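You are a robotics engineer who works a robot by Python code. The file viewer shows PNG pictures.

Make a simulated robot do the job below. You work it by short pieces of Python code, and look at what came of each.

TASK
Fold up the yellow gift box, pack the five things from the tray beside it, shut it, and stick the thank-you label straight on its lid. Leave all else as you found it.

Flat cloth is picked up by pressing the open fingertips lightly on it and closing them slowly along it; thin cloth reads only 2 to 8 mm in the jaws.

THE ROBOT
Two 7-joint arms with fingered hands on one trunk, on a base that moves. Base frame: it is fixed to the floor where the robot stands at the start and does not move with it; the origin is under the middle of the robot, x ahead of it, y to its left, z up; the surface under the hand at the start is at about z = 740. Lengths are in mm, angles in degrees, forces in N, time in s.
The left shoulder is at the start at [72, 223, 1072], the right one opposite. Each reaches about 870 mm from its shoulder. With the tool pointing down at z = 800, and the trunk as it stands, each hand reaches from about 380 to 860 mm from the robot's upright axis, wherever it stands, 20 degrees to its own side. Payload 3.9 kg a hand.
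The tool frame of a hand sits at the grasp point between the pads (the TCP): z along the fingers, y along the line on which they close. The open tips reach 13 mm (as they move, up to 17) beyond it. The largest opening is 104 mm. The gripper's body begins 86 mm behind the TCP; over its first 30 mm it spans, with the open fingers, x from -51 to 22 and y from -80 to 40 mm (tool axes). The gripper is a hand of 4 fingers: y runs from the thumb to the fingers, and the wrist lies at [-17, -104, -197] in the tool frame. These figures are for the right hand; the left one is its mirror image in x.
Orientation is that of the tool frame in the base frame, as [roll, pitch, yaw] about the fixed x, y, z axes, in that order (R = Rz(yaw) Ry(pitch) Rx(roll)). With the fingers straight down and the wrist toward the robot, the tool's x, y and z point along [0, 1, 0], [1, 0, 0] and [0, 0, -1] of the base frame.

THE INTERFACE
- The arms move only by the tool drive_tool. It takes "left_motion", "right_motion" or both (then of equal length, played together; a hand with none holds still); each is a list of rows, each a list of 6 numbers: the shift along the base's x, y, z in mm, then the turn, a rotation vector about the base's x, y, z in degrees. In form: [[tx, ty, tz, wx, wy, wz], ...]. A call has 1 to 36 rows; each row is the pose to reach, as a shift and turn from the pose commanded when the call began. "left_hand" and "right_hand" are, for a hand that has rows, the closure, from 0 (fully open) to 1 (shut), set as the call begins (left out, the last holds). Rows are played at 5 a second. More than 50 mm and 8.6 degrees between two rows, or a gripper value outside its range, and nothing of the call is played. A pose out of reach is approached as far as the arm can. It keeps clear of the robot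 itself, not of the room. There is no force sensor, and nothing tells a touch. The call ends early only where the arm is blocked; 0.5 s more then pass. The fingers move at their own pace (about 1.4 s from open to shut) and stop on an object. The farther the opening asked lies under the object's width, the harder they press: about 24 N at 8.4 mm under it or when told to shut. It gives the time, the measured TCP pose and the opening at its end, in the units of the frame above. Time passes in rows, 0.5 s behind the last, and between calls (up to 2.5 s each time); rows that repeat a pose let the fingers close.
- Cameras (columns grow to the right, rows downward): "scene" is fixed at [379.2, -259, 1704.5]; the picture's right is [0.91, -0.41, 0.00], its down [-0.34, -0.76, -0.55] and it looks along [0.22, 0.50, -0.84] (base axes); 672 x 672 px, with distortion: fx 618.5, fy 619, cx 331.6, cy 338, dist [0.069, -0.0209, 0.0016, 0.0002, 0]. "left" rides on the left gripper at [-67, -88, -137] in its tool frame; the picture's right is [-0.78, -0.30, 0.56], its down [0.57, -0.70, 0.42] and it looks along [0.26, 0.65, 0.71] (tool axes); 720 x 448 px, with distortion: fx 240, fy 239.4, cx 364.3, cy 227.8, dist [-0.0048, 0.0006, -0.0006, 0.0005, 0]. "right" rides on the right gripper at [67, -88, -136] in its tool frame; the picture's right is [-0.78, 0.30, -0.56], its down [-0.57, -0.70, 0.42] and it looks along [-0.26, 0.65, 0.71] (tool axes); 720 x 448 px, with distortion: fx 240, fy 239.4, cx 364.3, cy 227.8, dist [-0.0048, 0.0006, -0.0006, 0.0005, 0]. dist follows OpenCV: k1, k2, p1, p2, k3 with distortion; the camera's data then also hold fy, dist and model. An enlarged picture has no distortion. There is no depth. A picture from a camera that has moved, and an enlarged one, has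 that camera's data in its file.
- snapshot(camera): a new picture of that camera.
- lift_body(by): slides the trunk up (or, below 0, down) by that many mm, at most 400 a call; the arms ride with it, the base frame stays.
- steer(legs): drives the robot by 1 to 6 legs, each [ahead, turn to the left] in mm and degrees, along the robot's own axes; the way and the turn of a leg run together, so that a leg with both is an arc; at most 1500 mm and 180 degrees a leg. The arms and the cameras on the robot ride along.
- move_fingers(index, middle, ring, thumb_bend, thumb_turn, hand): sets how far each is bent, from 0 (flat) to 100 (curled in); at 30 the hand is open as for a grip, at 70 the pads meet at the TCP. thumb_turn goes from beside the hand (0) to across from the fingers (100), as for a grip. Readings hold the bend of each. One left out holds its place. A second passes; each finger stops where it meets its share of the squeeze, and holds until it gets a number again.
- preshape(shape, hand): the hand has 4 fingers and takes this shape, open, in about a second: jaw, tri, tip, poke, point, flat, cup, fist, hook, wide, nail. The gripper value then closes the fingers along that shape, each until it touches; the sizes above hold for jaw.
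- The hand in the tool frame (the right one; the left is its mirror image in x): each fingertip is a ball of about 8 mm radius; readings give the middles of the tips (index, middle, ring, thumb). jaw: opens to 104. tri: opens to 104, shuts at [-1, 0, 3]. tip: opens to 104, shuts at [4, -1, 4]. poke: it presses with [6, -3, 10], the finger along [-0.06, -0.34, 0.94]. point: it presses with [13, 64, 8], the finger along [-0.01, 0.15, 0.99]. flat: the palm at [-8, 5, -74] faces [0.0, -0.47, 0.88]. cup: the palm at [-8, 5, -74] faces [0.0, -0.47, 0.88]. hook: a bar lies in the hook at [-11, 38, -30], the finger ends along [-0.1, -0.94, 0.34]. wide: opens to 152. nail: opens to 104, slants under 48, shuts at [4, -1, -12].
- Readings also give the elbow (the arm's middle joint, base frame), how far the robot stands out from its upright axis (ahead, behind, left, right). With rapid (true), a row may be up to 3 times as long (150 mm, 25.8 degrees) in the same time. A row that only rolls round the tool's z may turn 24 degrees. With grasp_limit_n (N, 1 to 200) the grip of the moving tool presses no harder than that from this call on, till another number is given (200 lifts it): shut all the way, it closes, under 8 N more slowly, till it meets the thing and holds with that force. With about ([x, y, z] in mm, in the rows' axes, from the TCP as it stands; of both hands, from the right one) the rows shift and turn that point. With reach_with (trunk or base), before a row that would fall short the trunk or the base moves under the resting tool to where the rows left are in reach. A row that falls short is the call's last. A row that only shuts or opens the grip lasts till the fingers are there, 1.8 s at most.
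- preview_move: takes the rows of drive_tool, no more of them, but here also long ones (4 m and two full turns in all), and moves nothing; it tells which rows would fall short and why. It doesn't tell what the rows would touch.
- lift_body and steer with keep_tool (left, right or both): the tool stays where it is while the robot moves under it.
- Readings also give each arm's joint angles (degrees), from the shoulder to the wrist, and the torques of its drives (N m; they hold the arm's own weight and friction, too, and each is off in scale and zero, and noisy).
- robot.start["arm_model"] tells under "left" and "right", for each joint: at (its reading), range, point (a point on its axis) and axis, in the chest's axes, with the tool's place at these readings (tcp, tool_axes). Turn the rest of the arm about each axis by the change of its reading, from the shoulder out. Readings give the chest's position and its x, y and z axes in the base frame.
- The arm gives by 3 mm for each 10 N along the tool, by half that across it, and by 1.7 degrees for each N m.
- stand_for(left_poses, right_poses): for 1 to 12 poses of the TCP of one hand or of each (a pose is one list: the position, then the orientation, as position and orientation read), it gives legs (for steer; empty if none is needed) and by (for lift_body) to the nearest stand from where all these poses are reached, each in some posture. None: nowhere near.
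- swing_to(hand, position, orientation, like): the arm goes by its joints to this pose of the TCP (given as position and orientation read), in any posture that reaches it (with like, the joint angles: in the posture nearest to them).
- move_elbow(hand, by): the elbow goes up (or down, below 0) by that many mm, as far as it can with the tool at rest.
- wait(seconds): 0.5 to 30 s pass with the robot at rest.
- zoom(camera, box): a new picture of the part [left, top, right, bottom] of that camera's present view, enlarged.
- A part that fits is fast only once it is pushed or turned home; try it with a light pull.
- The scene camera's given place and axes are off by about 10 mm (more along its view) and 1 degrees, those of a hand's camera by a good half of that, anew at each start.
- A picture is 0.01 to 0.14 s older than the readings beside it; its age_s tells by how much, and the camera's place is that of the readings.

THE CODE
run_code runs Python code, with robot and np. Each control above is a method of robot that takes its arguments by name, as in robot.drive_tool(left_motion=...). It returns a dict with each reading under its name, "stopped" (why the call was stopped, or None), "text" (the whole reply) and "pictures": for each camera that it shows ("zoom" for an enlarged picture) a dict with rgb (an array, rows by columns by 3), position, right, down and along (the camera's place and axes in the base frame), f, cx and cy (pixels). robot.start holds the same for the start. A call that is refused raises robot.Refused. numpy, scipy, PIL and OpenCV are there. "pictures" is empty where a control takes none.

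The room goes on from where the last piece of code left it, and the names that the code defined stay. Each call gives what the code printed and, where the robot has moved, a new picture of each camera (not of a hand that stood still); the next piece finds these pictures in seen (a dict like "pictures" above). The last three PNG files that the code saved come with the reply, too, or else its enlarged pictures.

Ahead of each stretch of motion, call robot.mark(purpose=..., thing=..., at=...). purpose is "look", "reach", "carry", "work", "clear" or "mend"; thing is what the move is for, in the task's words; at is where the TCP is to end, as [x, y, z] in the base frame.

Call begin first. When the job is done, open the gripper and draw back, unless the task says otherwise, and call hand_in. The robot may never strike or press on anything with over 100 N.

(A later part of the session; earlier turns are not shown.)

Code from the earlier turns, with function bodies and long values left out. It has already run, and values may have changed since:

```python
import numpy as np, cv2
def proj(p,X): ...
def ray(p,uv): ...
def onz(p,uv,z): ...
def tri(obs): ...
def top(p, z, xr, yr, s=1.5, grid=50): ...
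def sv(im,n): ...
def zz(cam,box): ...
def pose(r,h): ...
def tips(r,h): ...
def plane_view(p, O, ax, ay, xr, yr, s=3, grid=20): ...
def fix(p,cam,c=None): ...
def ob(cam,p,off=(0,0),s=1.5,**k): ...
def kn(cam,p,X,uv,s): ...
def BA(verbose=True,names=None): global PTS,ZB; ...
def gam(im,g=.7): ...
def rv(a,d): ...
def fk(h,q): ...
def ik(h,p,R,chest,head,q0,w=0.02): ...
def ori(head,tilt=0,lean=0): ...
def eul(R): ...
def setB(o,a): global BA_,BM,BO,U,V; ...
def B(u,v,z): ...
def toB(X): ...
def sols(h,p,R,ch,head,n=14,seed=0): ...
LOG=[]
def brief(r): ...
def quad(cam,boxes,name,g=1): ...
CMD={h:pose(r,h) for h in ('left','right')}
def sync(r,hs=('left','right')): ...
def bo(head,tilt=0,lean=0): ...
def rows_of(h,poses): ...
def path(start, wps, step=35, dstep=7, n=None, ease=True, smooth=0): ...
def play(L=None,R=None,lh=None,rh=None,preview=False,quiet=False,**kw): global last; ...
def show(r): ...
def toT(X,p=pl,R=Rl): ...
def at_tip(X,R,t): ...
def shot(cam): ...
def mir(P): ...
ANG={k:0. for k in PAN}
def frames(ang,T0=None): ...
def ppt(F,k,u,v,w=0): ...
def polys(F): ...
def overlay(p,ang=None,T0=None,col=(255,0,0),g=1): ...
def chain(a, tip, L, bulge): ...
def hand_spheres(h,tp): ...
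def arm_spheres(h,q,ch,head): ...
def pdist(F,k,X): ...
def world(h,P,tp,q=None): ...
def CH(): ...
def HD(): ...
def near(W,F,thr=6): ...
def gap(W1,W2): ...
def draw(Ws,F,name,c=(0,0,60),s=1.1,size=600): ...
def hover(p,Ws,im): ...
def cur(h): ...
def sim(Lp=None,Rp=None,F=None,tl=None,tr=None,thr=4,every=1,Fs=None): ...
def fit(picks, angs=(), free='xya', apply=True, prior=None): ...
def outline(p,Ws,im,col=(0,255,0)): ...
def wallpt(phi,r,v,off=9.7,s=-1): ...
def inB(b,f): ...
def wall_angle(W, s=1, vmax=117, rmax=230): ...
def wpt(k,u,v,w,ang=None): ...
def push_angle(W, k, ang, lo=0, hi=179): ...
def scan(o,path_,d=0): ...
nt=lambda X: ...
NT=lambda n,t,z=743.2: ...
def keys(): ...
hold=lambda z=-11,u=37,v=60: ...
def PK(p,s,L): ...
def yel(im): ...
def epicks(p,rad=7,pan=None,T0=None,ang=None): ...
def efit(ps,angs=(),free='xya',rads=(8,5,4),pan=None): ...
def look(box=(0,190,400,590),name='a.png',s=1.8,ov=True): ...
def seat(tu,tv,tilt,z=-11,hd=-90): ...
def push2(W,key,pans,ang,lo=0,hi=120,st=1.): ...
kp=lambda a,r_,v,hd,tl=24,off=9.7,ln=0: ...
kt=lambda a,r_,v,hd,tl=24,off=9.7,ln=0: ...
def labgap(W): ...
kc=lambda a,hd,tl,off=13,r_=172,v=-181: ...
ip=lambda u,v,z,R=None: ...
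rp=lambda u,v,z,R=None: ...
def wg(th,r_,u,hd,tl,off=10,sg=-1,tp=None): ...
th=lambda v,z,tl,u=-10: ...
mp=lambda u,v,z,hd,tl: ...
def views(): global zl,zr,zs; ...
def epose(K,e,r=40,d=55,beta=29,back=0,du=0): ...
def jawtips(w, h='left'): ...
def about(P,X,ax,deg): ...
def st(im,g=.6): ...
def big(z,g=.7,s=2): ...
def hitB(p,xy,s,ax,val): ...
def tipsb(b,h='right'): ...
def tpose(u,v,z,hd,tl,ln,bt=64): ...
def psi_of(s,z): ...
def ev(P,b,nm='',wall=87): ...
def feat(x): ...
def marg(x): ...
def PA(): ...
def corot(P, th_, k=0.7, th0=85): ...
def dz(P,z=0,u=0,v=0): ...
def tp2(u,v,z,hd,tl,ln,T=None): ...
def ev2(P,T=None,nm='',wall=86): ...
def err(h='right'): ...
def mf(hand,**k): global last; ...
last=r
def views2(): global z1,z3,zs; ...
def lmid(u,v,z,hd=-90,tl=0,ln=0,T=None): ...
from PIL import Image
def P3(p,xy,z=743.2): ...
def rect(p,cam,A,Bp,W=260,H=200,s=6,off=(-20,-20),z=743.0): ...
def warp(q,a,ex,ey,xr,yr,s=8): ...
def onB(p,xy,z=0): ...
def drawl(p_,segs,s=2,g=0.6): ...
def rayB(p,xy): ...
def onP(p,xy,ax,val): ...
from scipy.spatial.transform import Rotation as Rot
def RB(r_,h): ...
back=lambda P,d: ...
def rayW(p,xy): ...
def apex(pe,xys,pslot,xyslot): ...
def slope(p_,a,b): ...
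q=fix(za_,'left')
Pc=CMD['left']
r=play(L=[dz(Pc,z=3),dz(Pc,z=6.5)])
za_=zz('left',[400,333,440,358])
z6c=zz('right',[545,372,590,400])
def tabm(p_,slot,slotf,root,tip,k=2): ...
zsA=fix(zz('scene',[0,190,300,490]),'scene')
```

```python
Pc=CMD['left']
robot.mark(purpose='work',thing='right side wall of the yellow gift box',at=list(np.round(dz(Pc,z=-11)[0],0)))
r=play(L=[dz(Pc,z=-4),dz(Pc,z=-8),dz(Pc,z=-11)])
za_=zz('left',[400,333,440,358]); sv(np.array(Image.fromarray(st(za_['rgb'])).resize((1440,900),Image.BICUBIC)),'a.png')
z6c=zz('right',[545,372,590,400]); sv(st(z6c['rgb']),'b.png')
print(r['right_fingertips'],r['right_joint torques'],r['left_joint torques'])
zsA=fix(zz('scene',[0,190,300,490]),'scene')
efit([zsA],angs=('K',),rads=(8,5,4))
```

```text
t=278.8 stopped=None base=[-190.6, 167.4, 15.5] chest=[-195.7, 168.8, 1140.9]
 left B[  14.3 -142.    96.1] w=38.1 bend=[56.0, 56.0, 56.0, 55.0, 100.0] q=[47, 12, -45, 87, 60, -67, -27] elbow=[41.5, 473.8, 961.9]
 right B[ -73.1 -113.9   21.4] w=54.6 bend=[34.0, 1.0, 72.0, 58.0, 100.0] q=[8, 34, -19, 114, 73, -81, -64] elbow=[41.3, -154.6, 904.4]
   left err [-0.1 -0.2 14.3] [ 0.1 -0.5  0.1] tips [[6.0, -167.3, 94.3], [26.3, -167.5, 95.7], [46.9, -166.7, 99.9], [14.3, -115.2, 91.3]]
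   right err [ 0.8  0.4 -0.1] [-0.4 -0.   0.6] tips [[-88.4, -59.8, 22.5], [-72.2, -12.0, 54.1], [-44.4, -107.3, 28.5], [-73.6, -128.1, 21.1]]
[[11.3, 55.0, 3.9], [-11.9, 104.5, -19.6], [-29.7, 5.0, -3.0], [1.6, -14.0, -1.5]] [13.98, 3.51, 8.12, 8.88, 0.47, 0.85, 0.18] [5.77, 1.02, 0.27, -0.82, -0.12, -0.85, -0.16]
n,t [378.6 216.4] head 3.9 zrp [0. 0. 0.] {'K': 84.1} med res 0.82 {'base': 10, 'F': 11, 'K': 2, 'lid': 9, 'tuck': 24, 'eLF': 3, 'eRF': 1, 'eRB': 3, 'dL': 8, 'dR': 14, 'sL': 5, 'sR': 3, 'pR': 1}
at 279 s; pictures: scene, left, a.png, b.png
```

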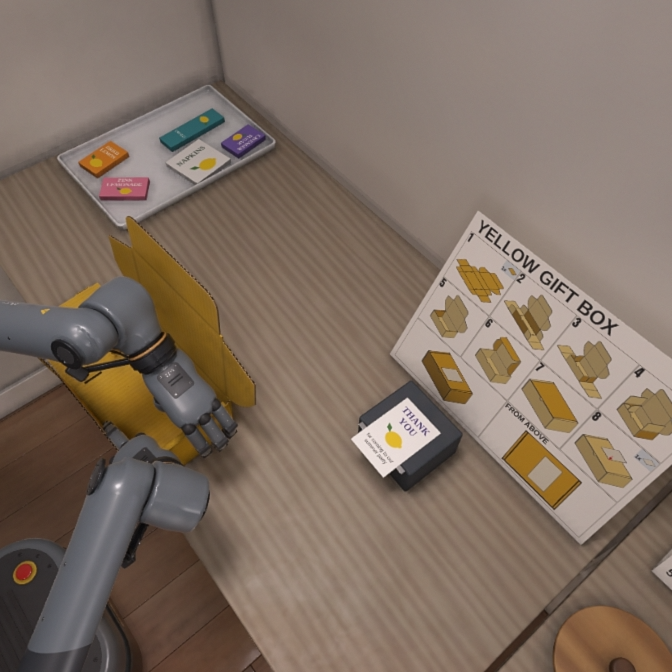

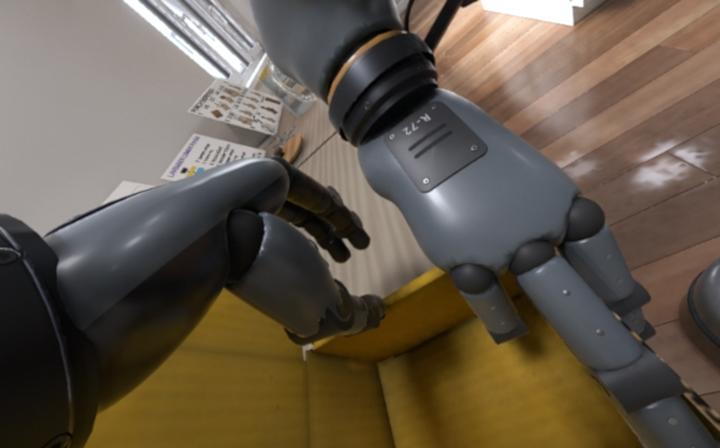

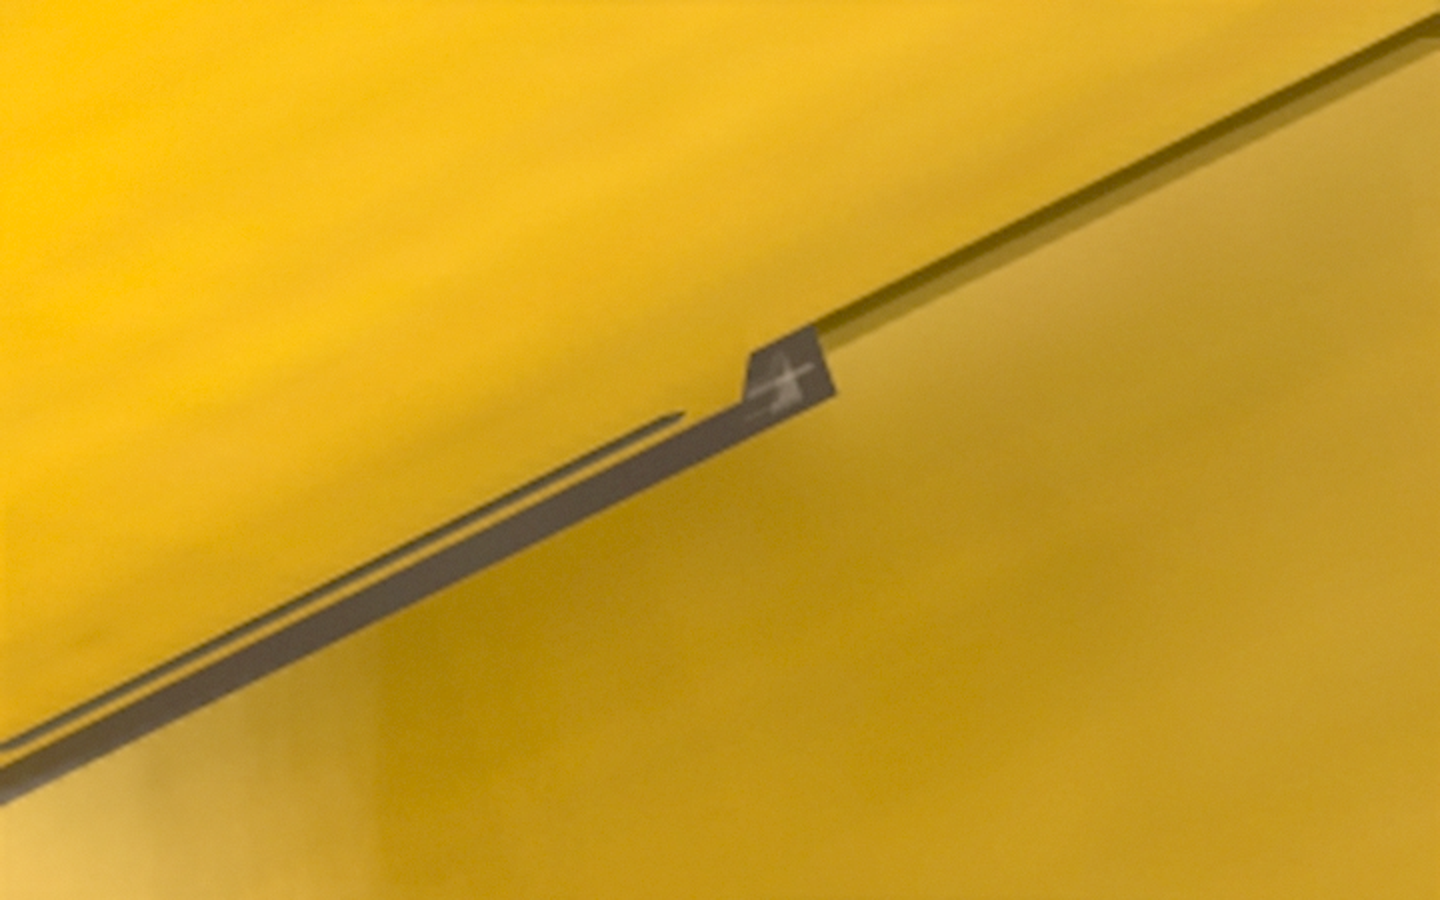

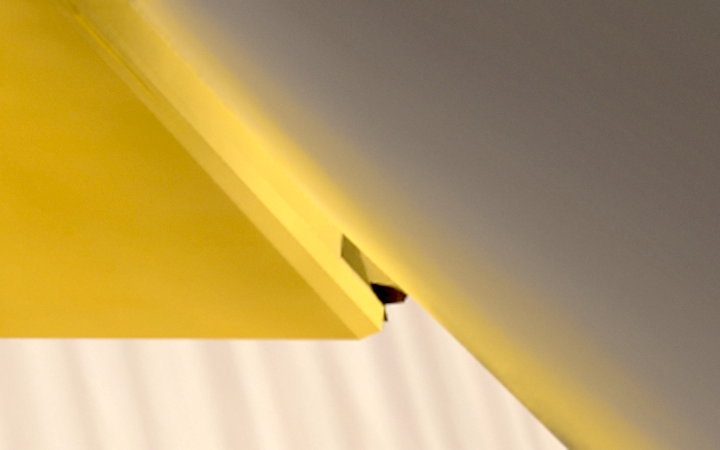

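```python
Pe=epose(83.6,85,beta=33); Pe=(Pe[0]-np.array([-3.2,1.6,-0.4]),Pe[1])
Pc=CMD['left']; PpK=(Pc[0].copy(),Pc[1].copy())
P1=dz(Pc,z=26)
wps=[dz(Pc,z=30,v=25),(B(10,0,118),bo(-92,4,0)),epose(83.6,85,beta=20,back=62),back(Pe,24),Pe]
Lp=[dz(Pc,z=12),P1]+path(P1,wps,step=42,dstep=7,smooth=1)
robot.mark(purpose='mend',thing='back left ear of the yellow gift box',at=list(np.round(Pe[0],0)))
r=play(L=Lp)
zsA=fix(zz('scene',[0,190,300,490]),'scene'); zlA=fix(zz('left',[250,40,650,290]),'left')
ANG.update(pR=62,iR=118)
efit([zsA,zlA],angs=('K','F'),rads=(8,5,4))
z3=zz('left',[300,120,400,200]); sv(st(z3['rgb'],0.5),'b.png')
z7b=zz('scene',[200,385,245,430]); sv(st(z7b['rgb']),'a.png')
```

```text
t=281.9 stopped=None base=[-190.6, 167.4, 15.5] chest=[-193.5, 168.9, 1142.0]
 left B[ 30.2 121.6  46.7] w=35.5 bend=[56.0, 56.0, 56.0, 57.0, 100.0] q=[17, 42, -30, 114, 62, -60, -60] elbow=[-132.8, 601.8, 934.9]
 right B[ -72.3 -114.2   21.5] w=54.9 bend=[34.0, 0.0, 72.0, 57.0, 100.0] q=[8, 34, -19, 115, 73, -81, -64] elbow=[41.3, -154.6, 904.4]
   left err [-1.5  1.4  0.5] [ 0.1  0.4 -0.1] tips [[21.5, 97.5, 39.3], [39.3, 95.1, 48.7], [56.5, 93.5, 60.8], [34.0, 148.3, 43.5]]
   right err [ 1.2 -1.   0. ] [-0.5  0.1  0.1] tips [[-87.4, -59.9, 22.5], [-71.5, -11.1, 55.8], [-43.2, -108.7, 29.1], [-71.1, -128.1, 21.2]]
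n,t [382.  214.6] head 2.9 zrp [0. 0. 0.] {'K': 83.4, 'F': 88.3} med res 0.72 {'base': 23, 'F': 14, 'K': 7, 'tuck': 24, 'eLF': 9, 'eRF': 1, 'eLB': 1, 'eRB': 8, 'dL': 14, 'dR': 14, 'sL': 3, 'iL': 6, 'sR': 15, 'pR': 8, 'iR': 10}
at 282 s; pictures: scene, left, b.png, a.png
```

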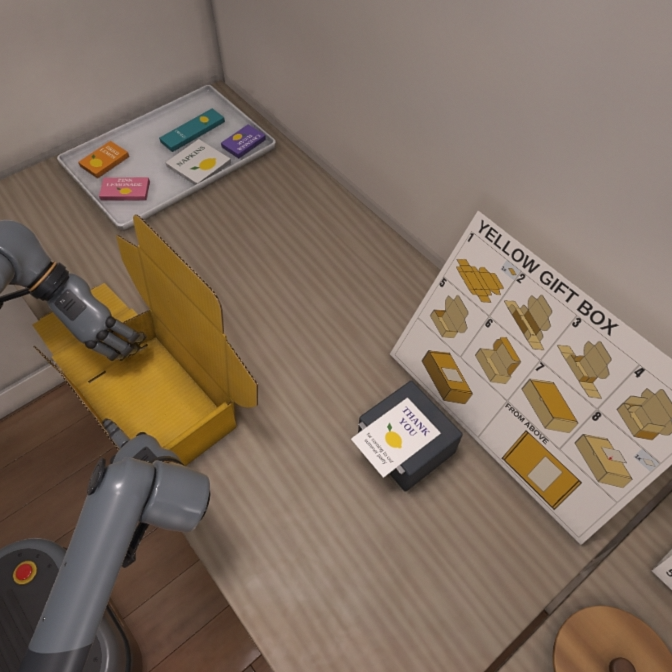

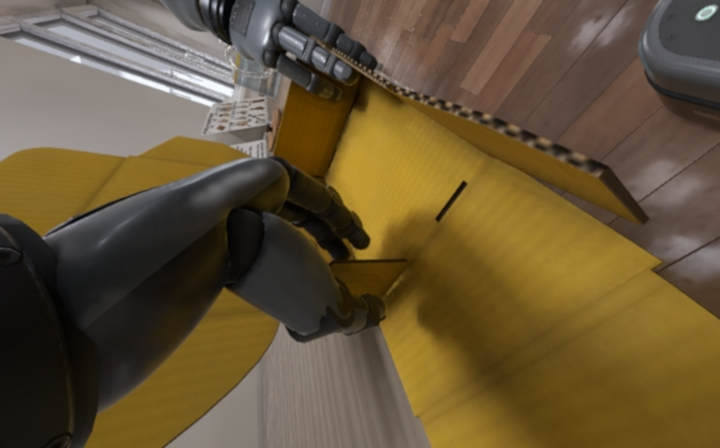

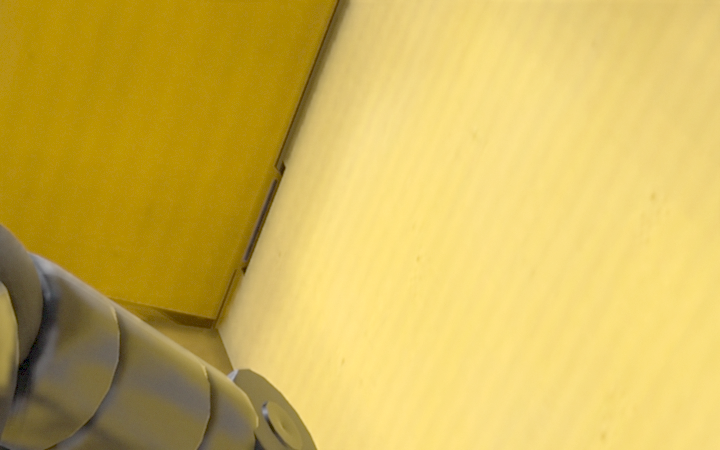

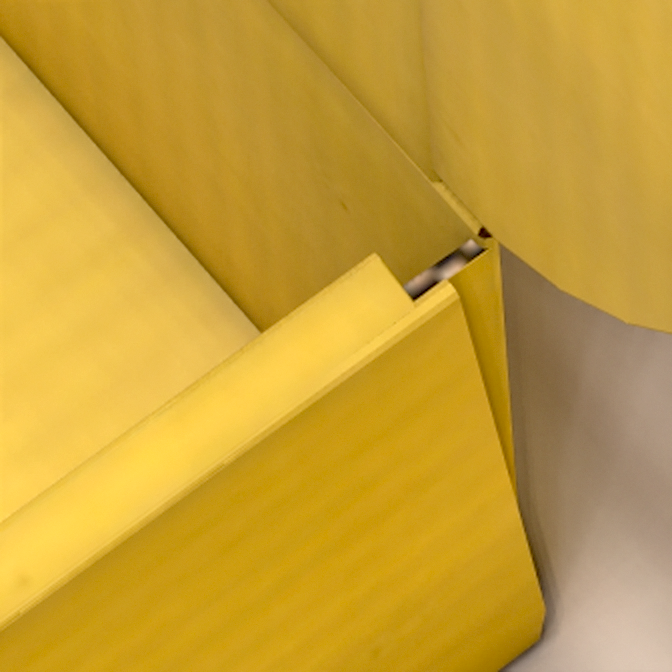

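```python
q=fix(z7b,'scene')
for nm,xy,z_ in [('apex',(376,253),84.3),('apex2',(0,521),84.3),('wall top',(457,291),80.7),('wall bottom',(544,622),0)]:
    print(nm,np.round(onB(q,xy,z_),1))
APX=B(12,-113.8,84.3); 
eL=np.array(last['left_position'])-CMD['left'][0]
Pg=epose(83.4,85,beta=33); Pg=(Pg[0]-eL,Pg[1]); print(np.round(toB(Pg[0]),1),np.round(toB(CMD['left'][0]),1))
Vax=B(0,1,0)-B(0,0,0)
robot.mark(purpose='work',thing='back wall of the yellow gift box',at=list(np.round(about(Pg,B(79,0,-0.8),Vax,-8)[0],0)))
r=play(L=[Pg]*5,lh=1.0)
if r['left_width']>2: r=play(L=[Pg]*2)
r=play(L=[about(Pg,B(79,0,-0.8),Vax,-a) for a in (2.5,5.5,8.0)])
zsA=fix(zz('scene',[0,190,300,490]),'scene'); ANG['K']=88.5
efit([zsA],angs=('K','F'),rads=(14,8,5,4))
z3=zz('left',[303,130,373,180]); sv(st(z3['rgb'],0.5),'b.png')
look()
```

```text
apex [  78.7 -113.7   84.3]
apex2 [  31.8 -112.9   84.3]
wall top [  83.  -121.1   80.7]
wall bottom [  82.1 -120.1    0. ]
[ 30.8 121.5  45.6] [ 26.3 122.8  46.2]
t=283.5 stopped=None base=[-190.6, 167.4, 15.5] chest=[-193.7, 168.9, 1142.0]
 left B[ 29.3 122.   44.4] w=0.0 bend=[70.0, 70.0, 70.0, 70.0, 100.0] q=[18, 42, -30, 113, 63, -60, -62] elbow=[-121.8, 603.2, 936.8]
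 right B[ -73.7 -113.3   21.4] w=54.9 bend=[34.0, 0.0, 72.0, 58.0, 100.0] q=[8, 34, -19, 115, 73, -81, -64] elbow=[41.3, -154.6, 904.4]
   left err [-1.4  0.5 -1.2] [ 0.   0.1 -0.2] tips [[24.3, 116.6, 38.3], [39.7, 115.2, 45.6], [55.9, 113.4, 56.8], [31.1, 130.0, 41.7]]
   right err [ 1.  -0.8 -0.1] [-0.5  0.1  0.1] tips [[-89.7, -59.4, 22.4], [-74.7, -10.2, 55.7], [-44.7, -107.3, 29.0], [-72.3, -127.2, 21.1]]
t=284.7 stopped=None base=[-190.6, 167.4, 15.5] chest=[-193.8, 168.9, 1142.0]
 left B[ 24.6 122.5  39. ] w=0.0 bend=[70.0, 70.0, 71.0, 70.0, 100.0] q=[12, 43, -30, 117, 55, -53, -64] elbow=[-149.6, 600.4, 931.2]
 right B[ -73.7 -113.5   21.1] w=55.1 bend=[34.0, 0.0, 72.0, 58.0, 100.0] q=[8, 34, -19, 115, 73, -81, -64] elbow=[41.3, -154.6, 904.4]
   left err [-0.2  1.   0.6] [-0.   0.1 -0.1] tips [[20.5, 118.1, 30.7], [34.7, 115.8, 41.7], [49.5, 115.1, 55.4], [26.7, 130.5, 36.6]]
   right err [ 1.  -1.  -0.4] [-0.6 -0.2  0.2] tips [[-89.9, -59.6, 21.9], [-75.6, -9.0, 56.7], [-44.8, -107.4, 28.9], [-72.3, -127.4, 20.9]]
n,t [382.7 216.1] head 3.3 zrp [0. 0. 0.] {'K': 88.2, 'F': 87.2} med res 0.69 {'base': 10, 'F': 11, 'K': 4, 'tuck': 23, 'eLF': 3, 'eRF': 1, 'eLB': 2, 'eRB': 10, 'dL': 12, 'dR': 13, 'sL': 6, 'iL': 17, 'sR': 12, 'pR': 1}
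at 285 s; pictures: scene, left, b.png, a.png
```

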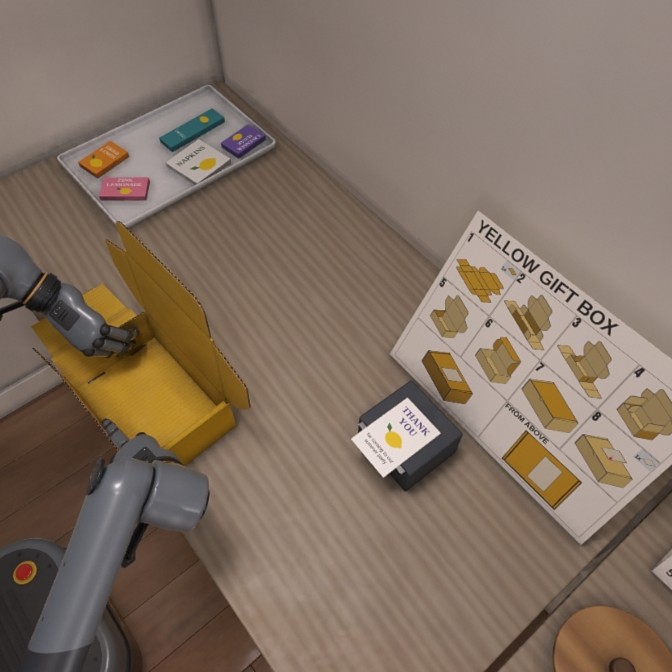

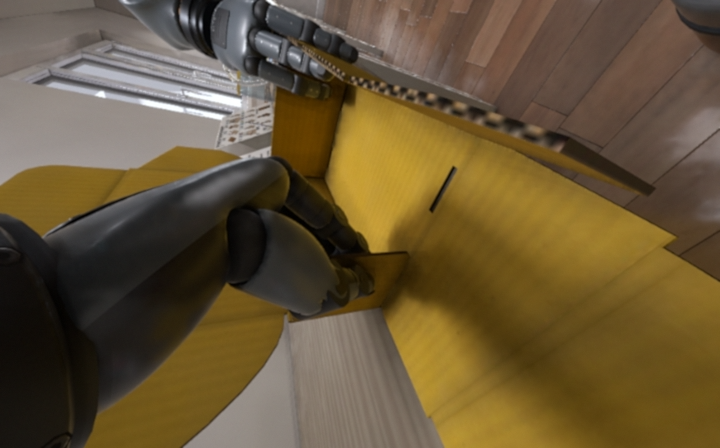

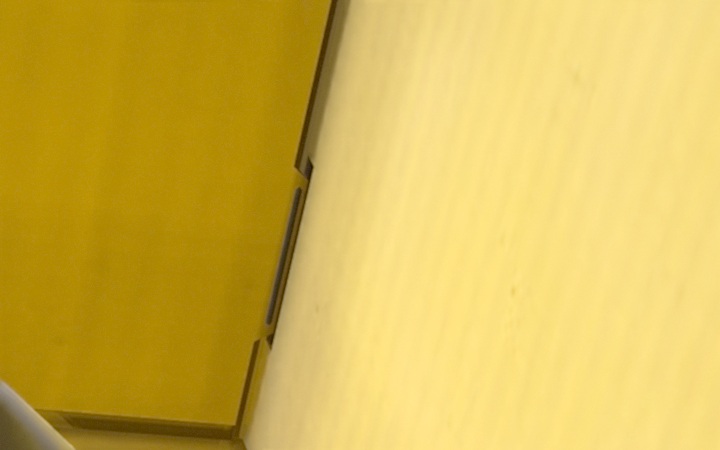

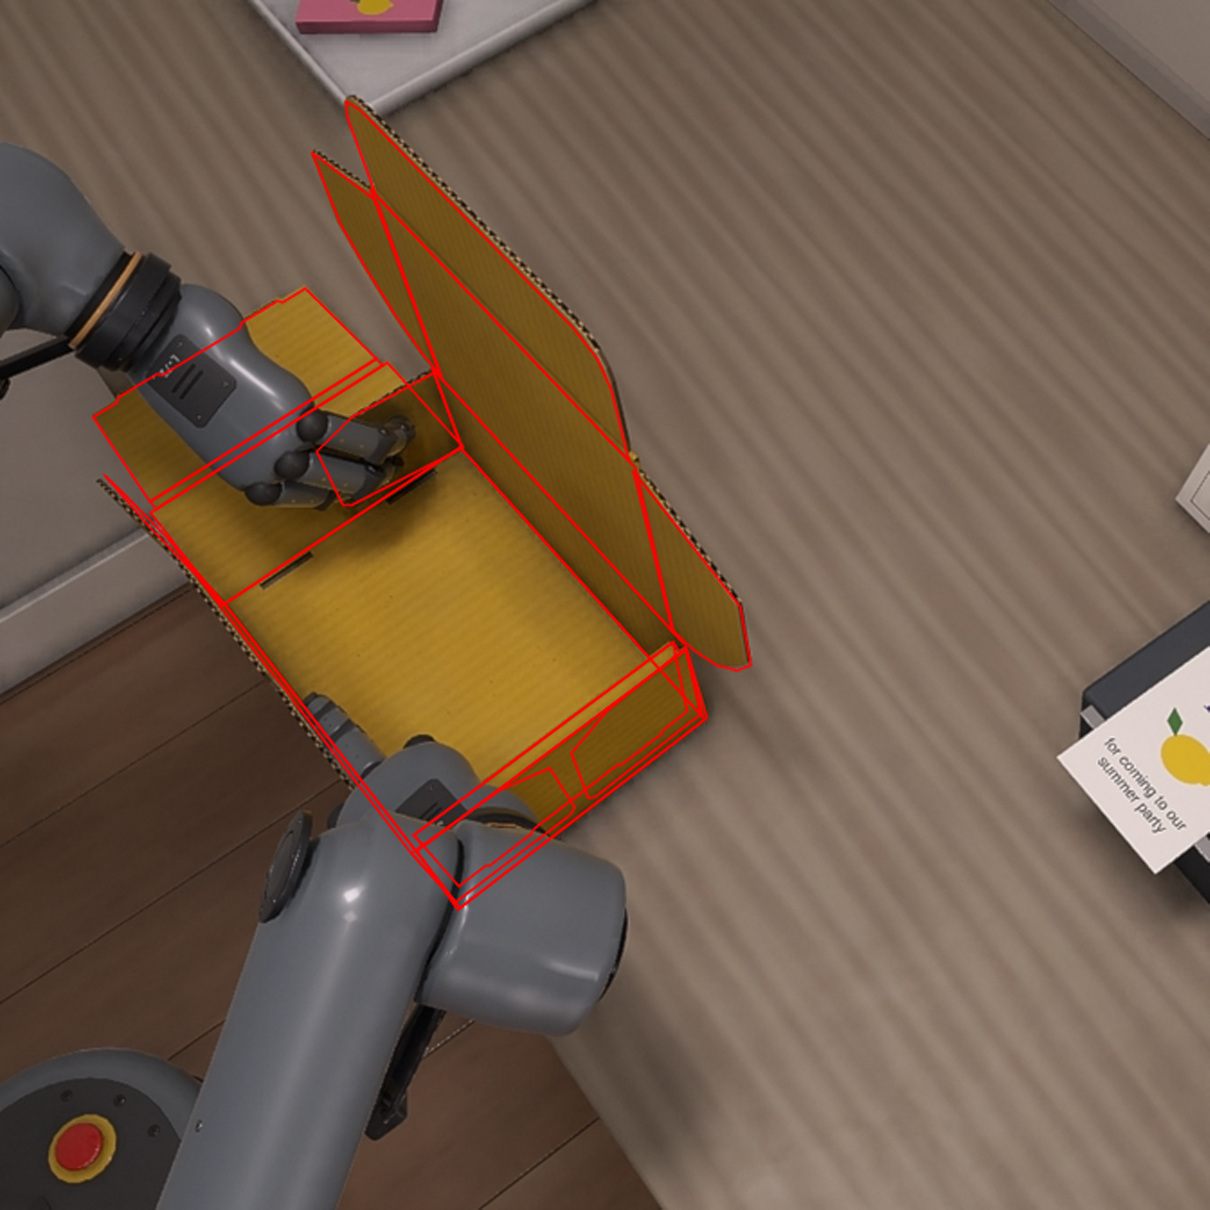

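```python
zr1=zz('right',[330,195,490,315]); 
def ovl(p_,cam,angs,keys,s=2):
    A=dict(ANG); A.update(angs); Fr=frames(A); q=fix(p_,cam)
    im=Image.fromarray(st(p_['rgb'])).resize((p_['rgb'].shape[1]*s,p_['rgb'].shape[0]*s),Image.BICUBIC)
    return im
sv(np.array(Image.fromarray(st(zr1['rgb'])).resize((1440,900),Image.BICUBIC)),'a.png')
zlA=fix(zz('left',[270,30,690,290]),'left')
sv(np.array(Image.fromarray(st(zlA['rgb'])).resize((1440,900),Image.BICUBIC)),'b.png')
```

```text
at 285 s; pictures: a.png, b.png
```

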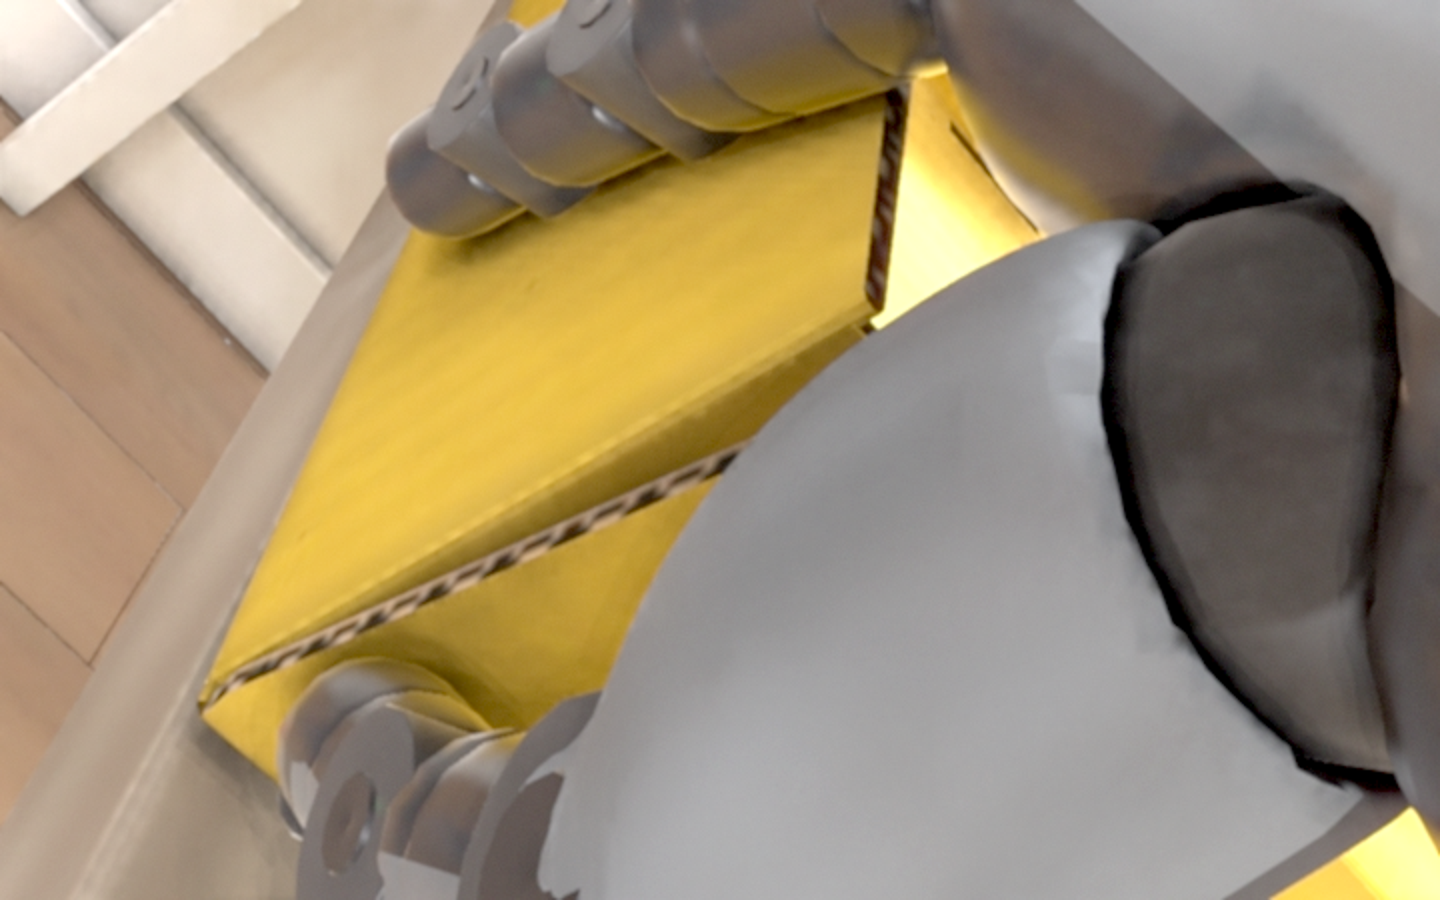

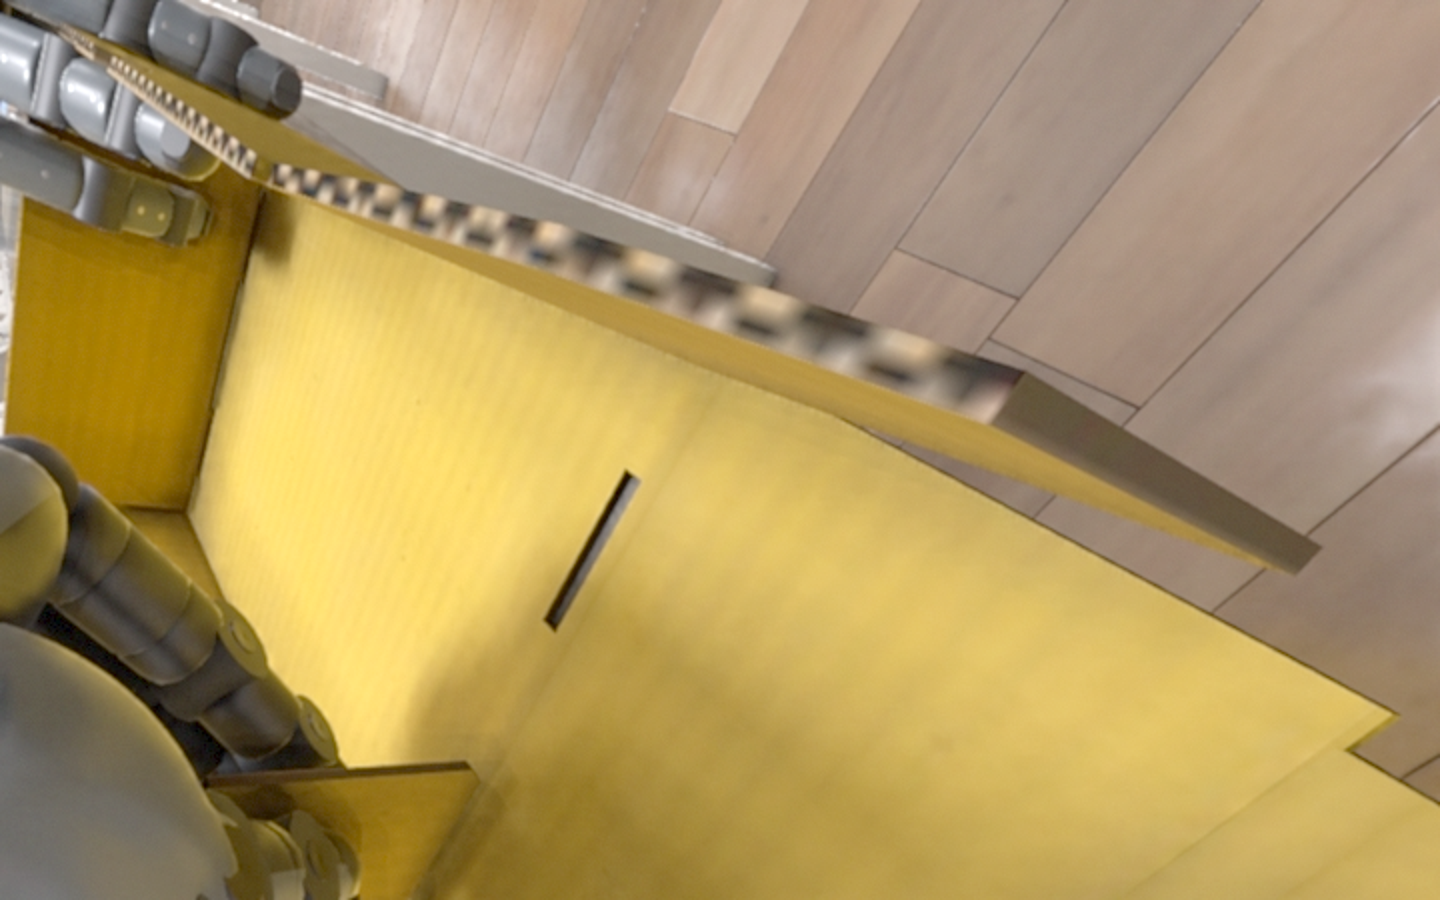

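```python
q=fix(zr1,'right')
Fa=[onP(q,(x/2,y/2),1,-117.0) for x,y in [(300,632),(600,455),(866,297)]]
Wa=[onP(q,(x/2,y/2),1,-120.8) for x,y in [(300,663),(520,563),(728,465)]]
print(np.round(Fa,1),np.round(Wa,1))
aF=np.degrees(np.arctan2(Fa[0][0]-Fa[2][0],Fa[2][2]-Fa[0][2])); aW=np.degrees(np.arctan2(Wa[0][0]-Wa[2][0],Wa[2][2]-Wa[0][2]))
print('F lean',aF,'wall edge lean',aW)
```

```text
[[ -81.4 -117.    17.9]
 [ -84.9 -117.    57.6]
 [ -87.4 -117.    84. ]] [[ -80.9 -120.8   19.3]
 [ -81.3 -120.8   46.9]
 [ -81.9 -120.8   68.5]]
F lean 5.1370171004665 wall edge lean 1.1226021153596524
at 285 s; pictures: none, as the robot has not moved
```

```python
Pc=CMD['right']
Pn=about(Pc,B(-58,-115,24),Vax,2.8)
print(np.round(toB(Pn[0]-Pn[1][:,2]*80),1),np.round(toB(Pc[0]-Pc[1][:,2]*80),1))
robot.mark(purpose='mend',thing='front wall of the yellow gift box',at=list(np.round(Pn[0],0)))
r=mf('right',middle=50,index=39)
r=play(R=[about(Pc,B(-58,-115,24),Vax,1.4),Pn])
zr1=zz('right',[330,195,490,315]); sv(np.array(Image.fromarray(st(zr1['rgb'])).resize((1440,900),Image.BICUBIC)),'a.png')
z3=zz('left',[303,130,373,180]); sv(st(z3['rgb'],0.5),'b.png')
zsA=fix(zz('scene',[0,190,300,490]),'scene')
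efit([zsA],angs=('K','F'),rads=(8,5,4))
```

```text
[ -81.5 -123.8  101.5] [ -85.3 -123.8  100.3]
t=285.5 stopped=None base=[-190.6, 167.4, 15.5] chest=[-193.8, 168.8, 1142.0]
 left B[ 24.5 120.8  39. ] w=0.0 bend=[70.0, 71.0, 71.0, 70.0, 100.0] q=[12, 43, -30, 117, 55, -53, -64] elbow=[-149.6, 600.4, 931.2]
 right B[ -75.5 -114.2   21.3] w=54.2 bend=[35.0, 0.0, 72.0, 58.0, 100.0] q=[8, 34, -19, 115, 73, -81, -64] elbow=[41.3, -154.6, 904.4]
   left err [-0.3  1.   0.6] [-0.   0.1 -0.1] tips [[20.4, 116.4, 30.7], [34.6, 114.0, 41.7], [49.4, 113.3, 55.4], [26.7, 128.8, 36.6]]
   right err [ 0.8 -0.9 -0.2] [-0.4 -0.2  0.5] tips [[-91.7, -62.3, 23.2], [-75.9, -10.1, 53.1], [-46.6, -108.3, 29.1], [-75.0, -128.4, 20.8]]
t=287.0 stopped=None base=[-190.6, 167.4, 15.5] chest=[-193.9, 168.9, 1142.0]
 left B[ 24.3 120.7  39. ] w=0.0 bend=[70.0, 71.0, 71.0, 70.0, 100.0] q=[12, 43, -30, 117, 55, -53, -64] elbow=[-149.6, 600.4, 931.2]
 right B[ -76.  -112.8   21.6] w=53.6 bend=[36.0, 2.0, 72.0, 57.0, 100.0] q=[10, 34, -19, 113, 75, -83, -63] elbow=[46.4, -152.1, 907.9]
   left err [-0.6  0.9  0.6] [ 0.1  0.1 -0.1] tips [[20.2, 116.3, 30.7], [34.3, 113.9, 41.6], [49.1, 113.1, 55.4], [26.5, 128.7, 36.6]]
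   right err [ 0.4  0.6 -0.8] [ 0.  -0.5  0.6] tips [[-93.1, -61.1, 26.1], [-75.5, -12.9, 49.3], [-46.8, -106.9, 28.1], [-75.3, -127.5, 20.3]]
n,t [382.  215.9] head 3.2 zrp [0. 0. 0.] {'K': 88.3, 'F': 88.5} med res 0.53 {'base': 13, 'F': 11, 'K': 4, 'tuck': 23, 'eLF': 3, 'eLB': 2, 'eRB': 10, 'dL': 12, 'dR': 12, 'sL': 4, 'pL': 1, 'iL': 17, 'sR': 12}
at 287 s; pictures: scene, a.png, b.png
```

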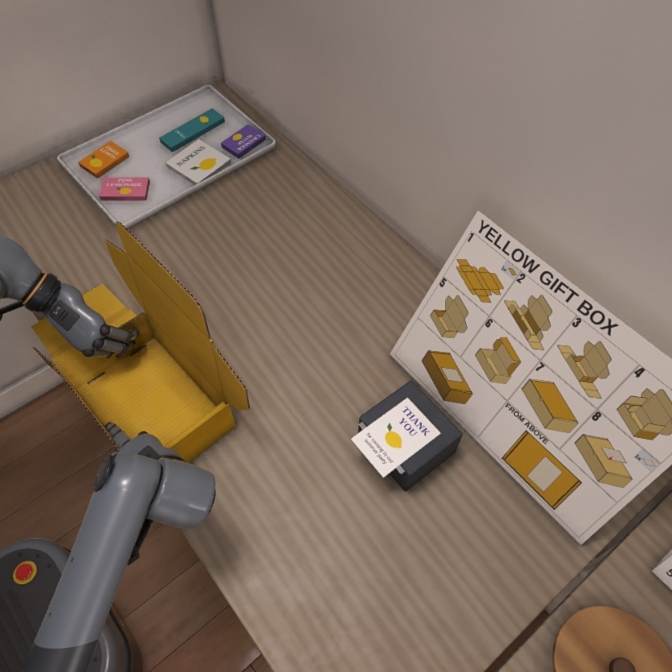

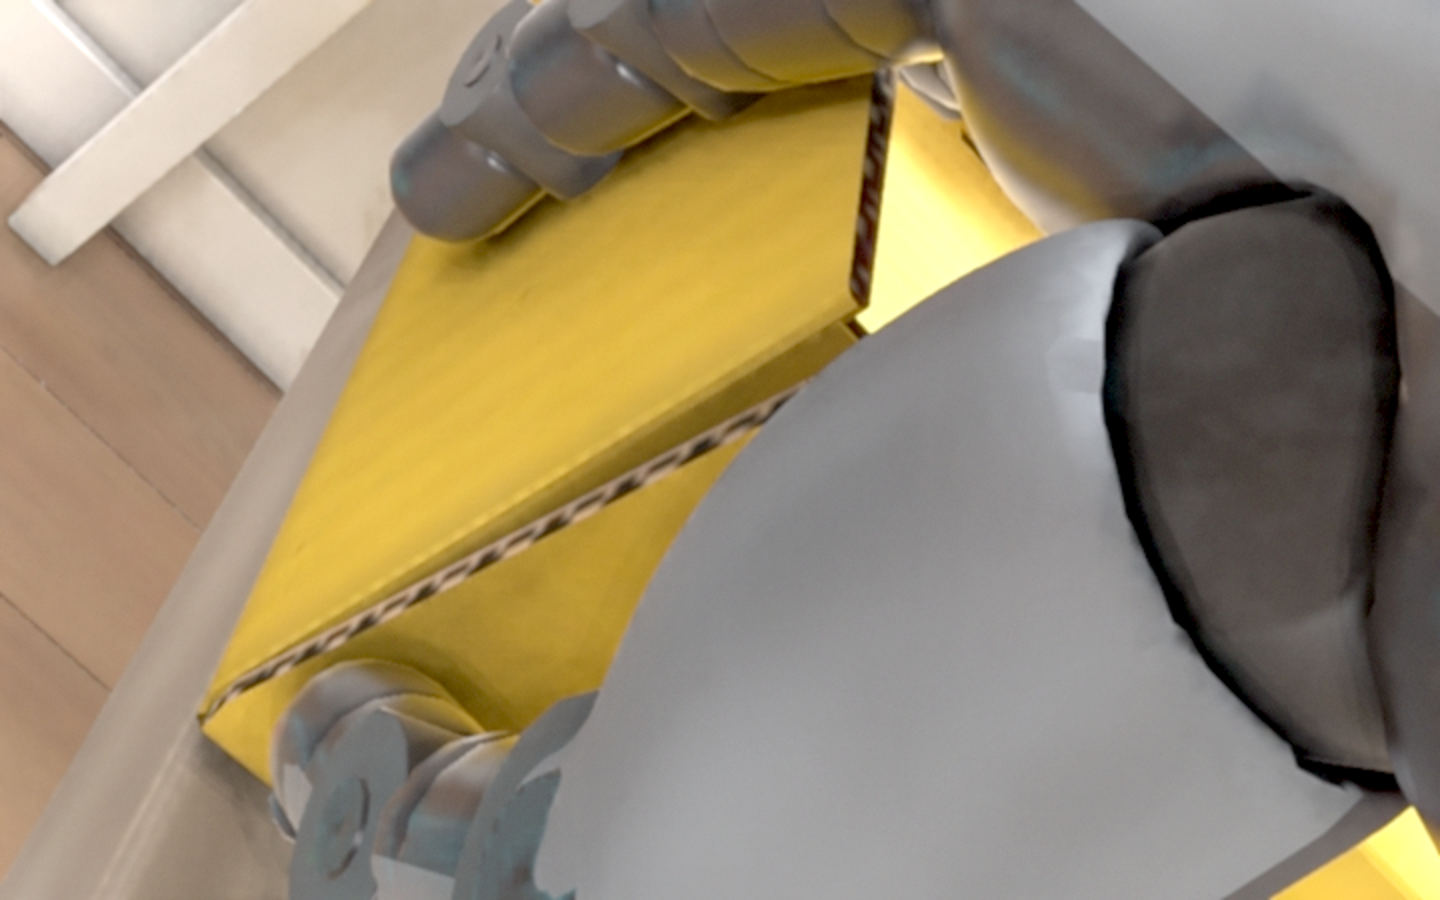

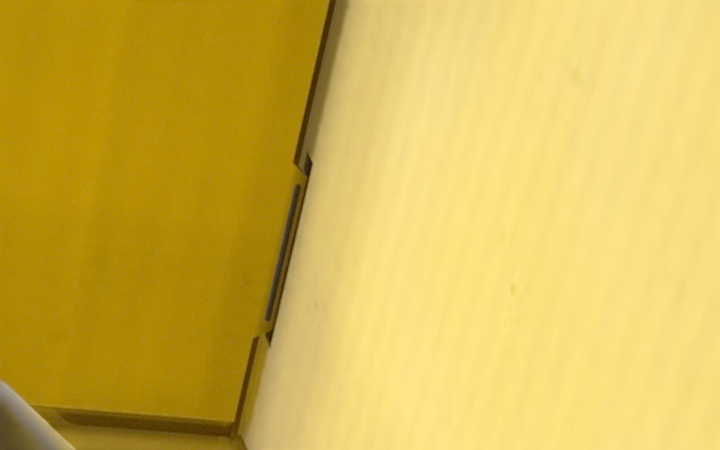

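```python
def Fang(p_,fp,wp):
    q=fix(p_,'right')
    Fa=[onP(q,(x/2,y/2),1,-117.0) for x,y in fp]; Wa=[onP(q,(x/2,y/2),1,-120.8) for x,y in wp]
    aF=np.degrees(np.arctan2(Fa[0][0]-Fa[-1][0],Fa[-1][2]-Fa[0][2])); aW=np.degrees(np.arctan2(Wa[0][0]-Wa[-1][0],Wa[-1][2]-Wa[0][2]))
    print('F lean',round(aF,1),'wall edge lean',round(aW,1),'F',round(90-aF+aW,1),np.round(Fa[-1],1),np.round(Wa[-1],1))
Fang(zr1,[(300,636),(850,293)],[(300,664),(790,404)])
z7b=zz('scene',[200,385,245,430]); sv(st(z7b['rgb']),'a.png')
```

```text
F lean 3.3 wall edge lean 0.7 F 87.4 [ -85.5 -117.    84.6] [ -82.2 -120.8   77.1]
at 287 s; pictures: a.png
```

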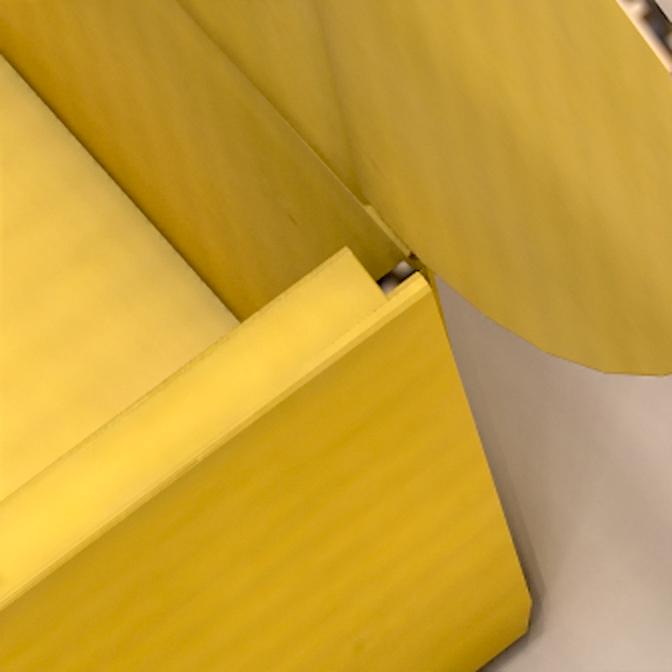

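```python
q=fix(z7b,'scene')
ap=[onB(q,xy,83.8) for xy in [(346,247),(0,503)]]; print(np.round(ap,1))
va=ap[1][1]-0.9   # mid-plane of the flap's top
Pp=(B(15,va-27.2,81.5),PpK[1]); print(np.round(toB(Pp[0]),1),np.round(toB(PpK[0]),1))
Pc=CMD['left']
Pk=(Pc[0]+(B(-1.5,0,-2.2)-B(0,0,0)),Pc[1])
wps=[back(Pk,46),(B(2,55,108),bo(-93,3,0)),dz(Pp,z=27,v=40),dz(Pp,z=20,v=4)]
Lq=path(Pk,wps,step=47,dstep=8.3,ease=False,smooth=1)+[dz(Pp,z=17.5),dz(Pp,z=8),Pp]
for P in Lq: print(np.round(toB(P[0]),0),end=' ')
A2=dict(ANG); A2.update(pR=62,iR=118,eLB=85,K=90)
print()
sim(Lp=Lq,F=frames(A2),tl=np.array(LOG[-8]['left_fingertips']),tr=np.array(last['right_fingertips']),thr=7)
print(LOG[-8]['left_fingertips'])
```

```text
[[  76.3 -112.4   83.8]
 [  32.5 -112.4   83.8]]
[  15.  -140.5   81.5] [  13.4 -139.5   81.8]
[  6. 118.  65.] [ -1. 108.  81.] [-0. 93. 89.] [ 1. 78. 96.] [  2.  61. 103.] [  4.  33. 107.] [  7.  -7. 108.] [ 11. -50. 108.] [ 14. -94. 107.] [  15. -136.  101.] [  15. -140.   99.] [  15. -140.   90.] [  15. -140.   82.] 
0 gap (95.8, 'idxP', 'midT')  L {}
1 gap (94.0, 'idxM', 'midT')  L {}
2 gap (88.4, 'idxM', 'midT')  L {}
3 gap (84.4, 'idxM', 'midT')  L {}
4 gap (80.7, 'idxT', 'midT')  L {}
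5 gap (71.7, 'idxT', 'midM')  L {}
6 gap (54.5, 'idxM', 'ringP')  L {}
7 gap (30.3, 'idxM', 'palm')  L {}
8 gap (26.4, 'idxM', 'palm')  L {}
9 gap (24.0, 'idxP', 'wrist')  L {'pR/thT': 2.5, 'iR/thT': 2.8}
10 gap (22.8, 'idxP', 'wrist')  L {'sR/thT': 5.2, 'pR/thT': -0.8, 'iR/thT': 0.1}
11 gap (23.0, 'idxP', 'wrist')  L {'sR/thT': -1.5, 'pR/thT': -7.4, 'iR/thT': -7.5}
12 gap (22.6, 'idxP', 'palm')  L {'eRB/thT': 1.7, 'sR/thT': -2.0, 'pR/thM': 2.6, 'pR/thT': -3.3, 'iR/thM': 1.8, 'iR/thT': -7.5}
q {'left': array([ 45.9,  11.5, -44.8,  85.2,  60. , -66.2, -28.7]), 'right': array([  9.6,  34.2, -18.7, 113.2,  75. , -82.9, -62.5])}
[[-9.2, 24.7, 4.0], [11.1, 25.6, 3.5], [31.9, 25.8, 0.2], [-0.6, -25.9, 1.1]]
at 287 s; pictures: none, as the robot has not moved
```

```python
from scipy.spatial.transform import Slerp
sl=Slerp([0,1],Rot.from_matrix([Pk[1],Pp[1]])); print(np.degrees((Rot.from_matrix(Pk[1]).inv()*Rot.from_matrix(Pp[1])).magnitude()))
vv=toB(Pp[0])[1]
pos=[(2,119,66),(-4,96,89),(0,52,104),(4,5,109),(9,-42,109),(13,-89,108),(15,vv+10,104),(15,vv,102),(15,vv,99),(15,vv,90),(15,vv,81.5)]
fr=[0.05,0.24,0.44,0.64,0.83,0.96,1,1,1,1,1]
Lq=[(B(*p_),sl(f).as_matrix()) for p_,f in zip(pos,fr)]
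sim(Lp=Lq,F=frames(A2),tl=np.array(LOG[-8]['left_fingertips']),tr=np.array(last['right_fingertips']),thr=7)
print([round(float(np.linalg.norm(a[0]-b[0]))) for a,b in zip([Pk]+Lq,Lq)],[round(float(np.degrees((Rot.from_matrix(a[1]).inv()*Rot.from_matrix(b[1])).magnitude())),1) for a,b in zip([Pk]+Lq,Lq)])
```

```text
33.443080322523066
0 gap (96.1, 'idxP', 'midT')  L {}
1 gap (87.6, 'idxM', 'midT')  L {}
2 gap (74.0, 'idxM', 'midT')  L {}
3 gap (60.6, 'idxM', 'ringP')  L {}
4 gap (32.2, 'idxM', 'palm')  L {}
5 gap (25.7, 'idxM', 'palm')  L {}
6 gap (25.1, 'idxP', 'palm')  L {}
7 gap (22.7, 'idxP', 'wrist')  L {'pR/thT': 2.2, 'iR/thT': 3.1}
8 gap (22.8, 'idxP', 'wrist')  L {'sR/thT': 5.2, 'pR/thT': -0.8, 'iR/thT': 0.1}
9 gap (23.0, 'idxP', 'wrist')  L {'sR/thT': -1.3, 'pR/thT': -7.8, 'iR/thT': -7.5}
10 gap (22.6, 'idxP', 'palm')  L {'eRB/thT': 1.7, 'sR/thT': -2.0, 'pR/thM': 2.6, 'pR/thT': -3.3, 'iR/thM': 1.8, 'iR/thT': -7.5}
q {'left': array([ 44.9,  10.1, -43.2,  85. ,  58.5, -67.5, -29.6]), 'right': array([  9.6,  34.2, -18.7, 113.2,  75. , -82.9, -62.5])}
[37, 33, 47, 47, 47, 47, 42, 10, 3, 9, 8] [1.7, 6.4, 6.7, 6.7, 6.4, 4.3, 1.3, 0.0, 0.0, 0.0, 0.0]
at 287 s; pictures: none, as the robot has not moved
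```

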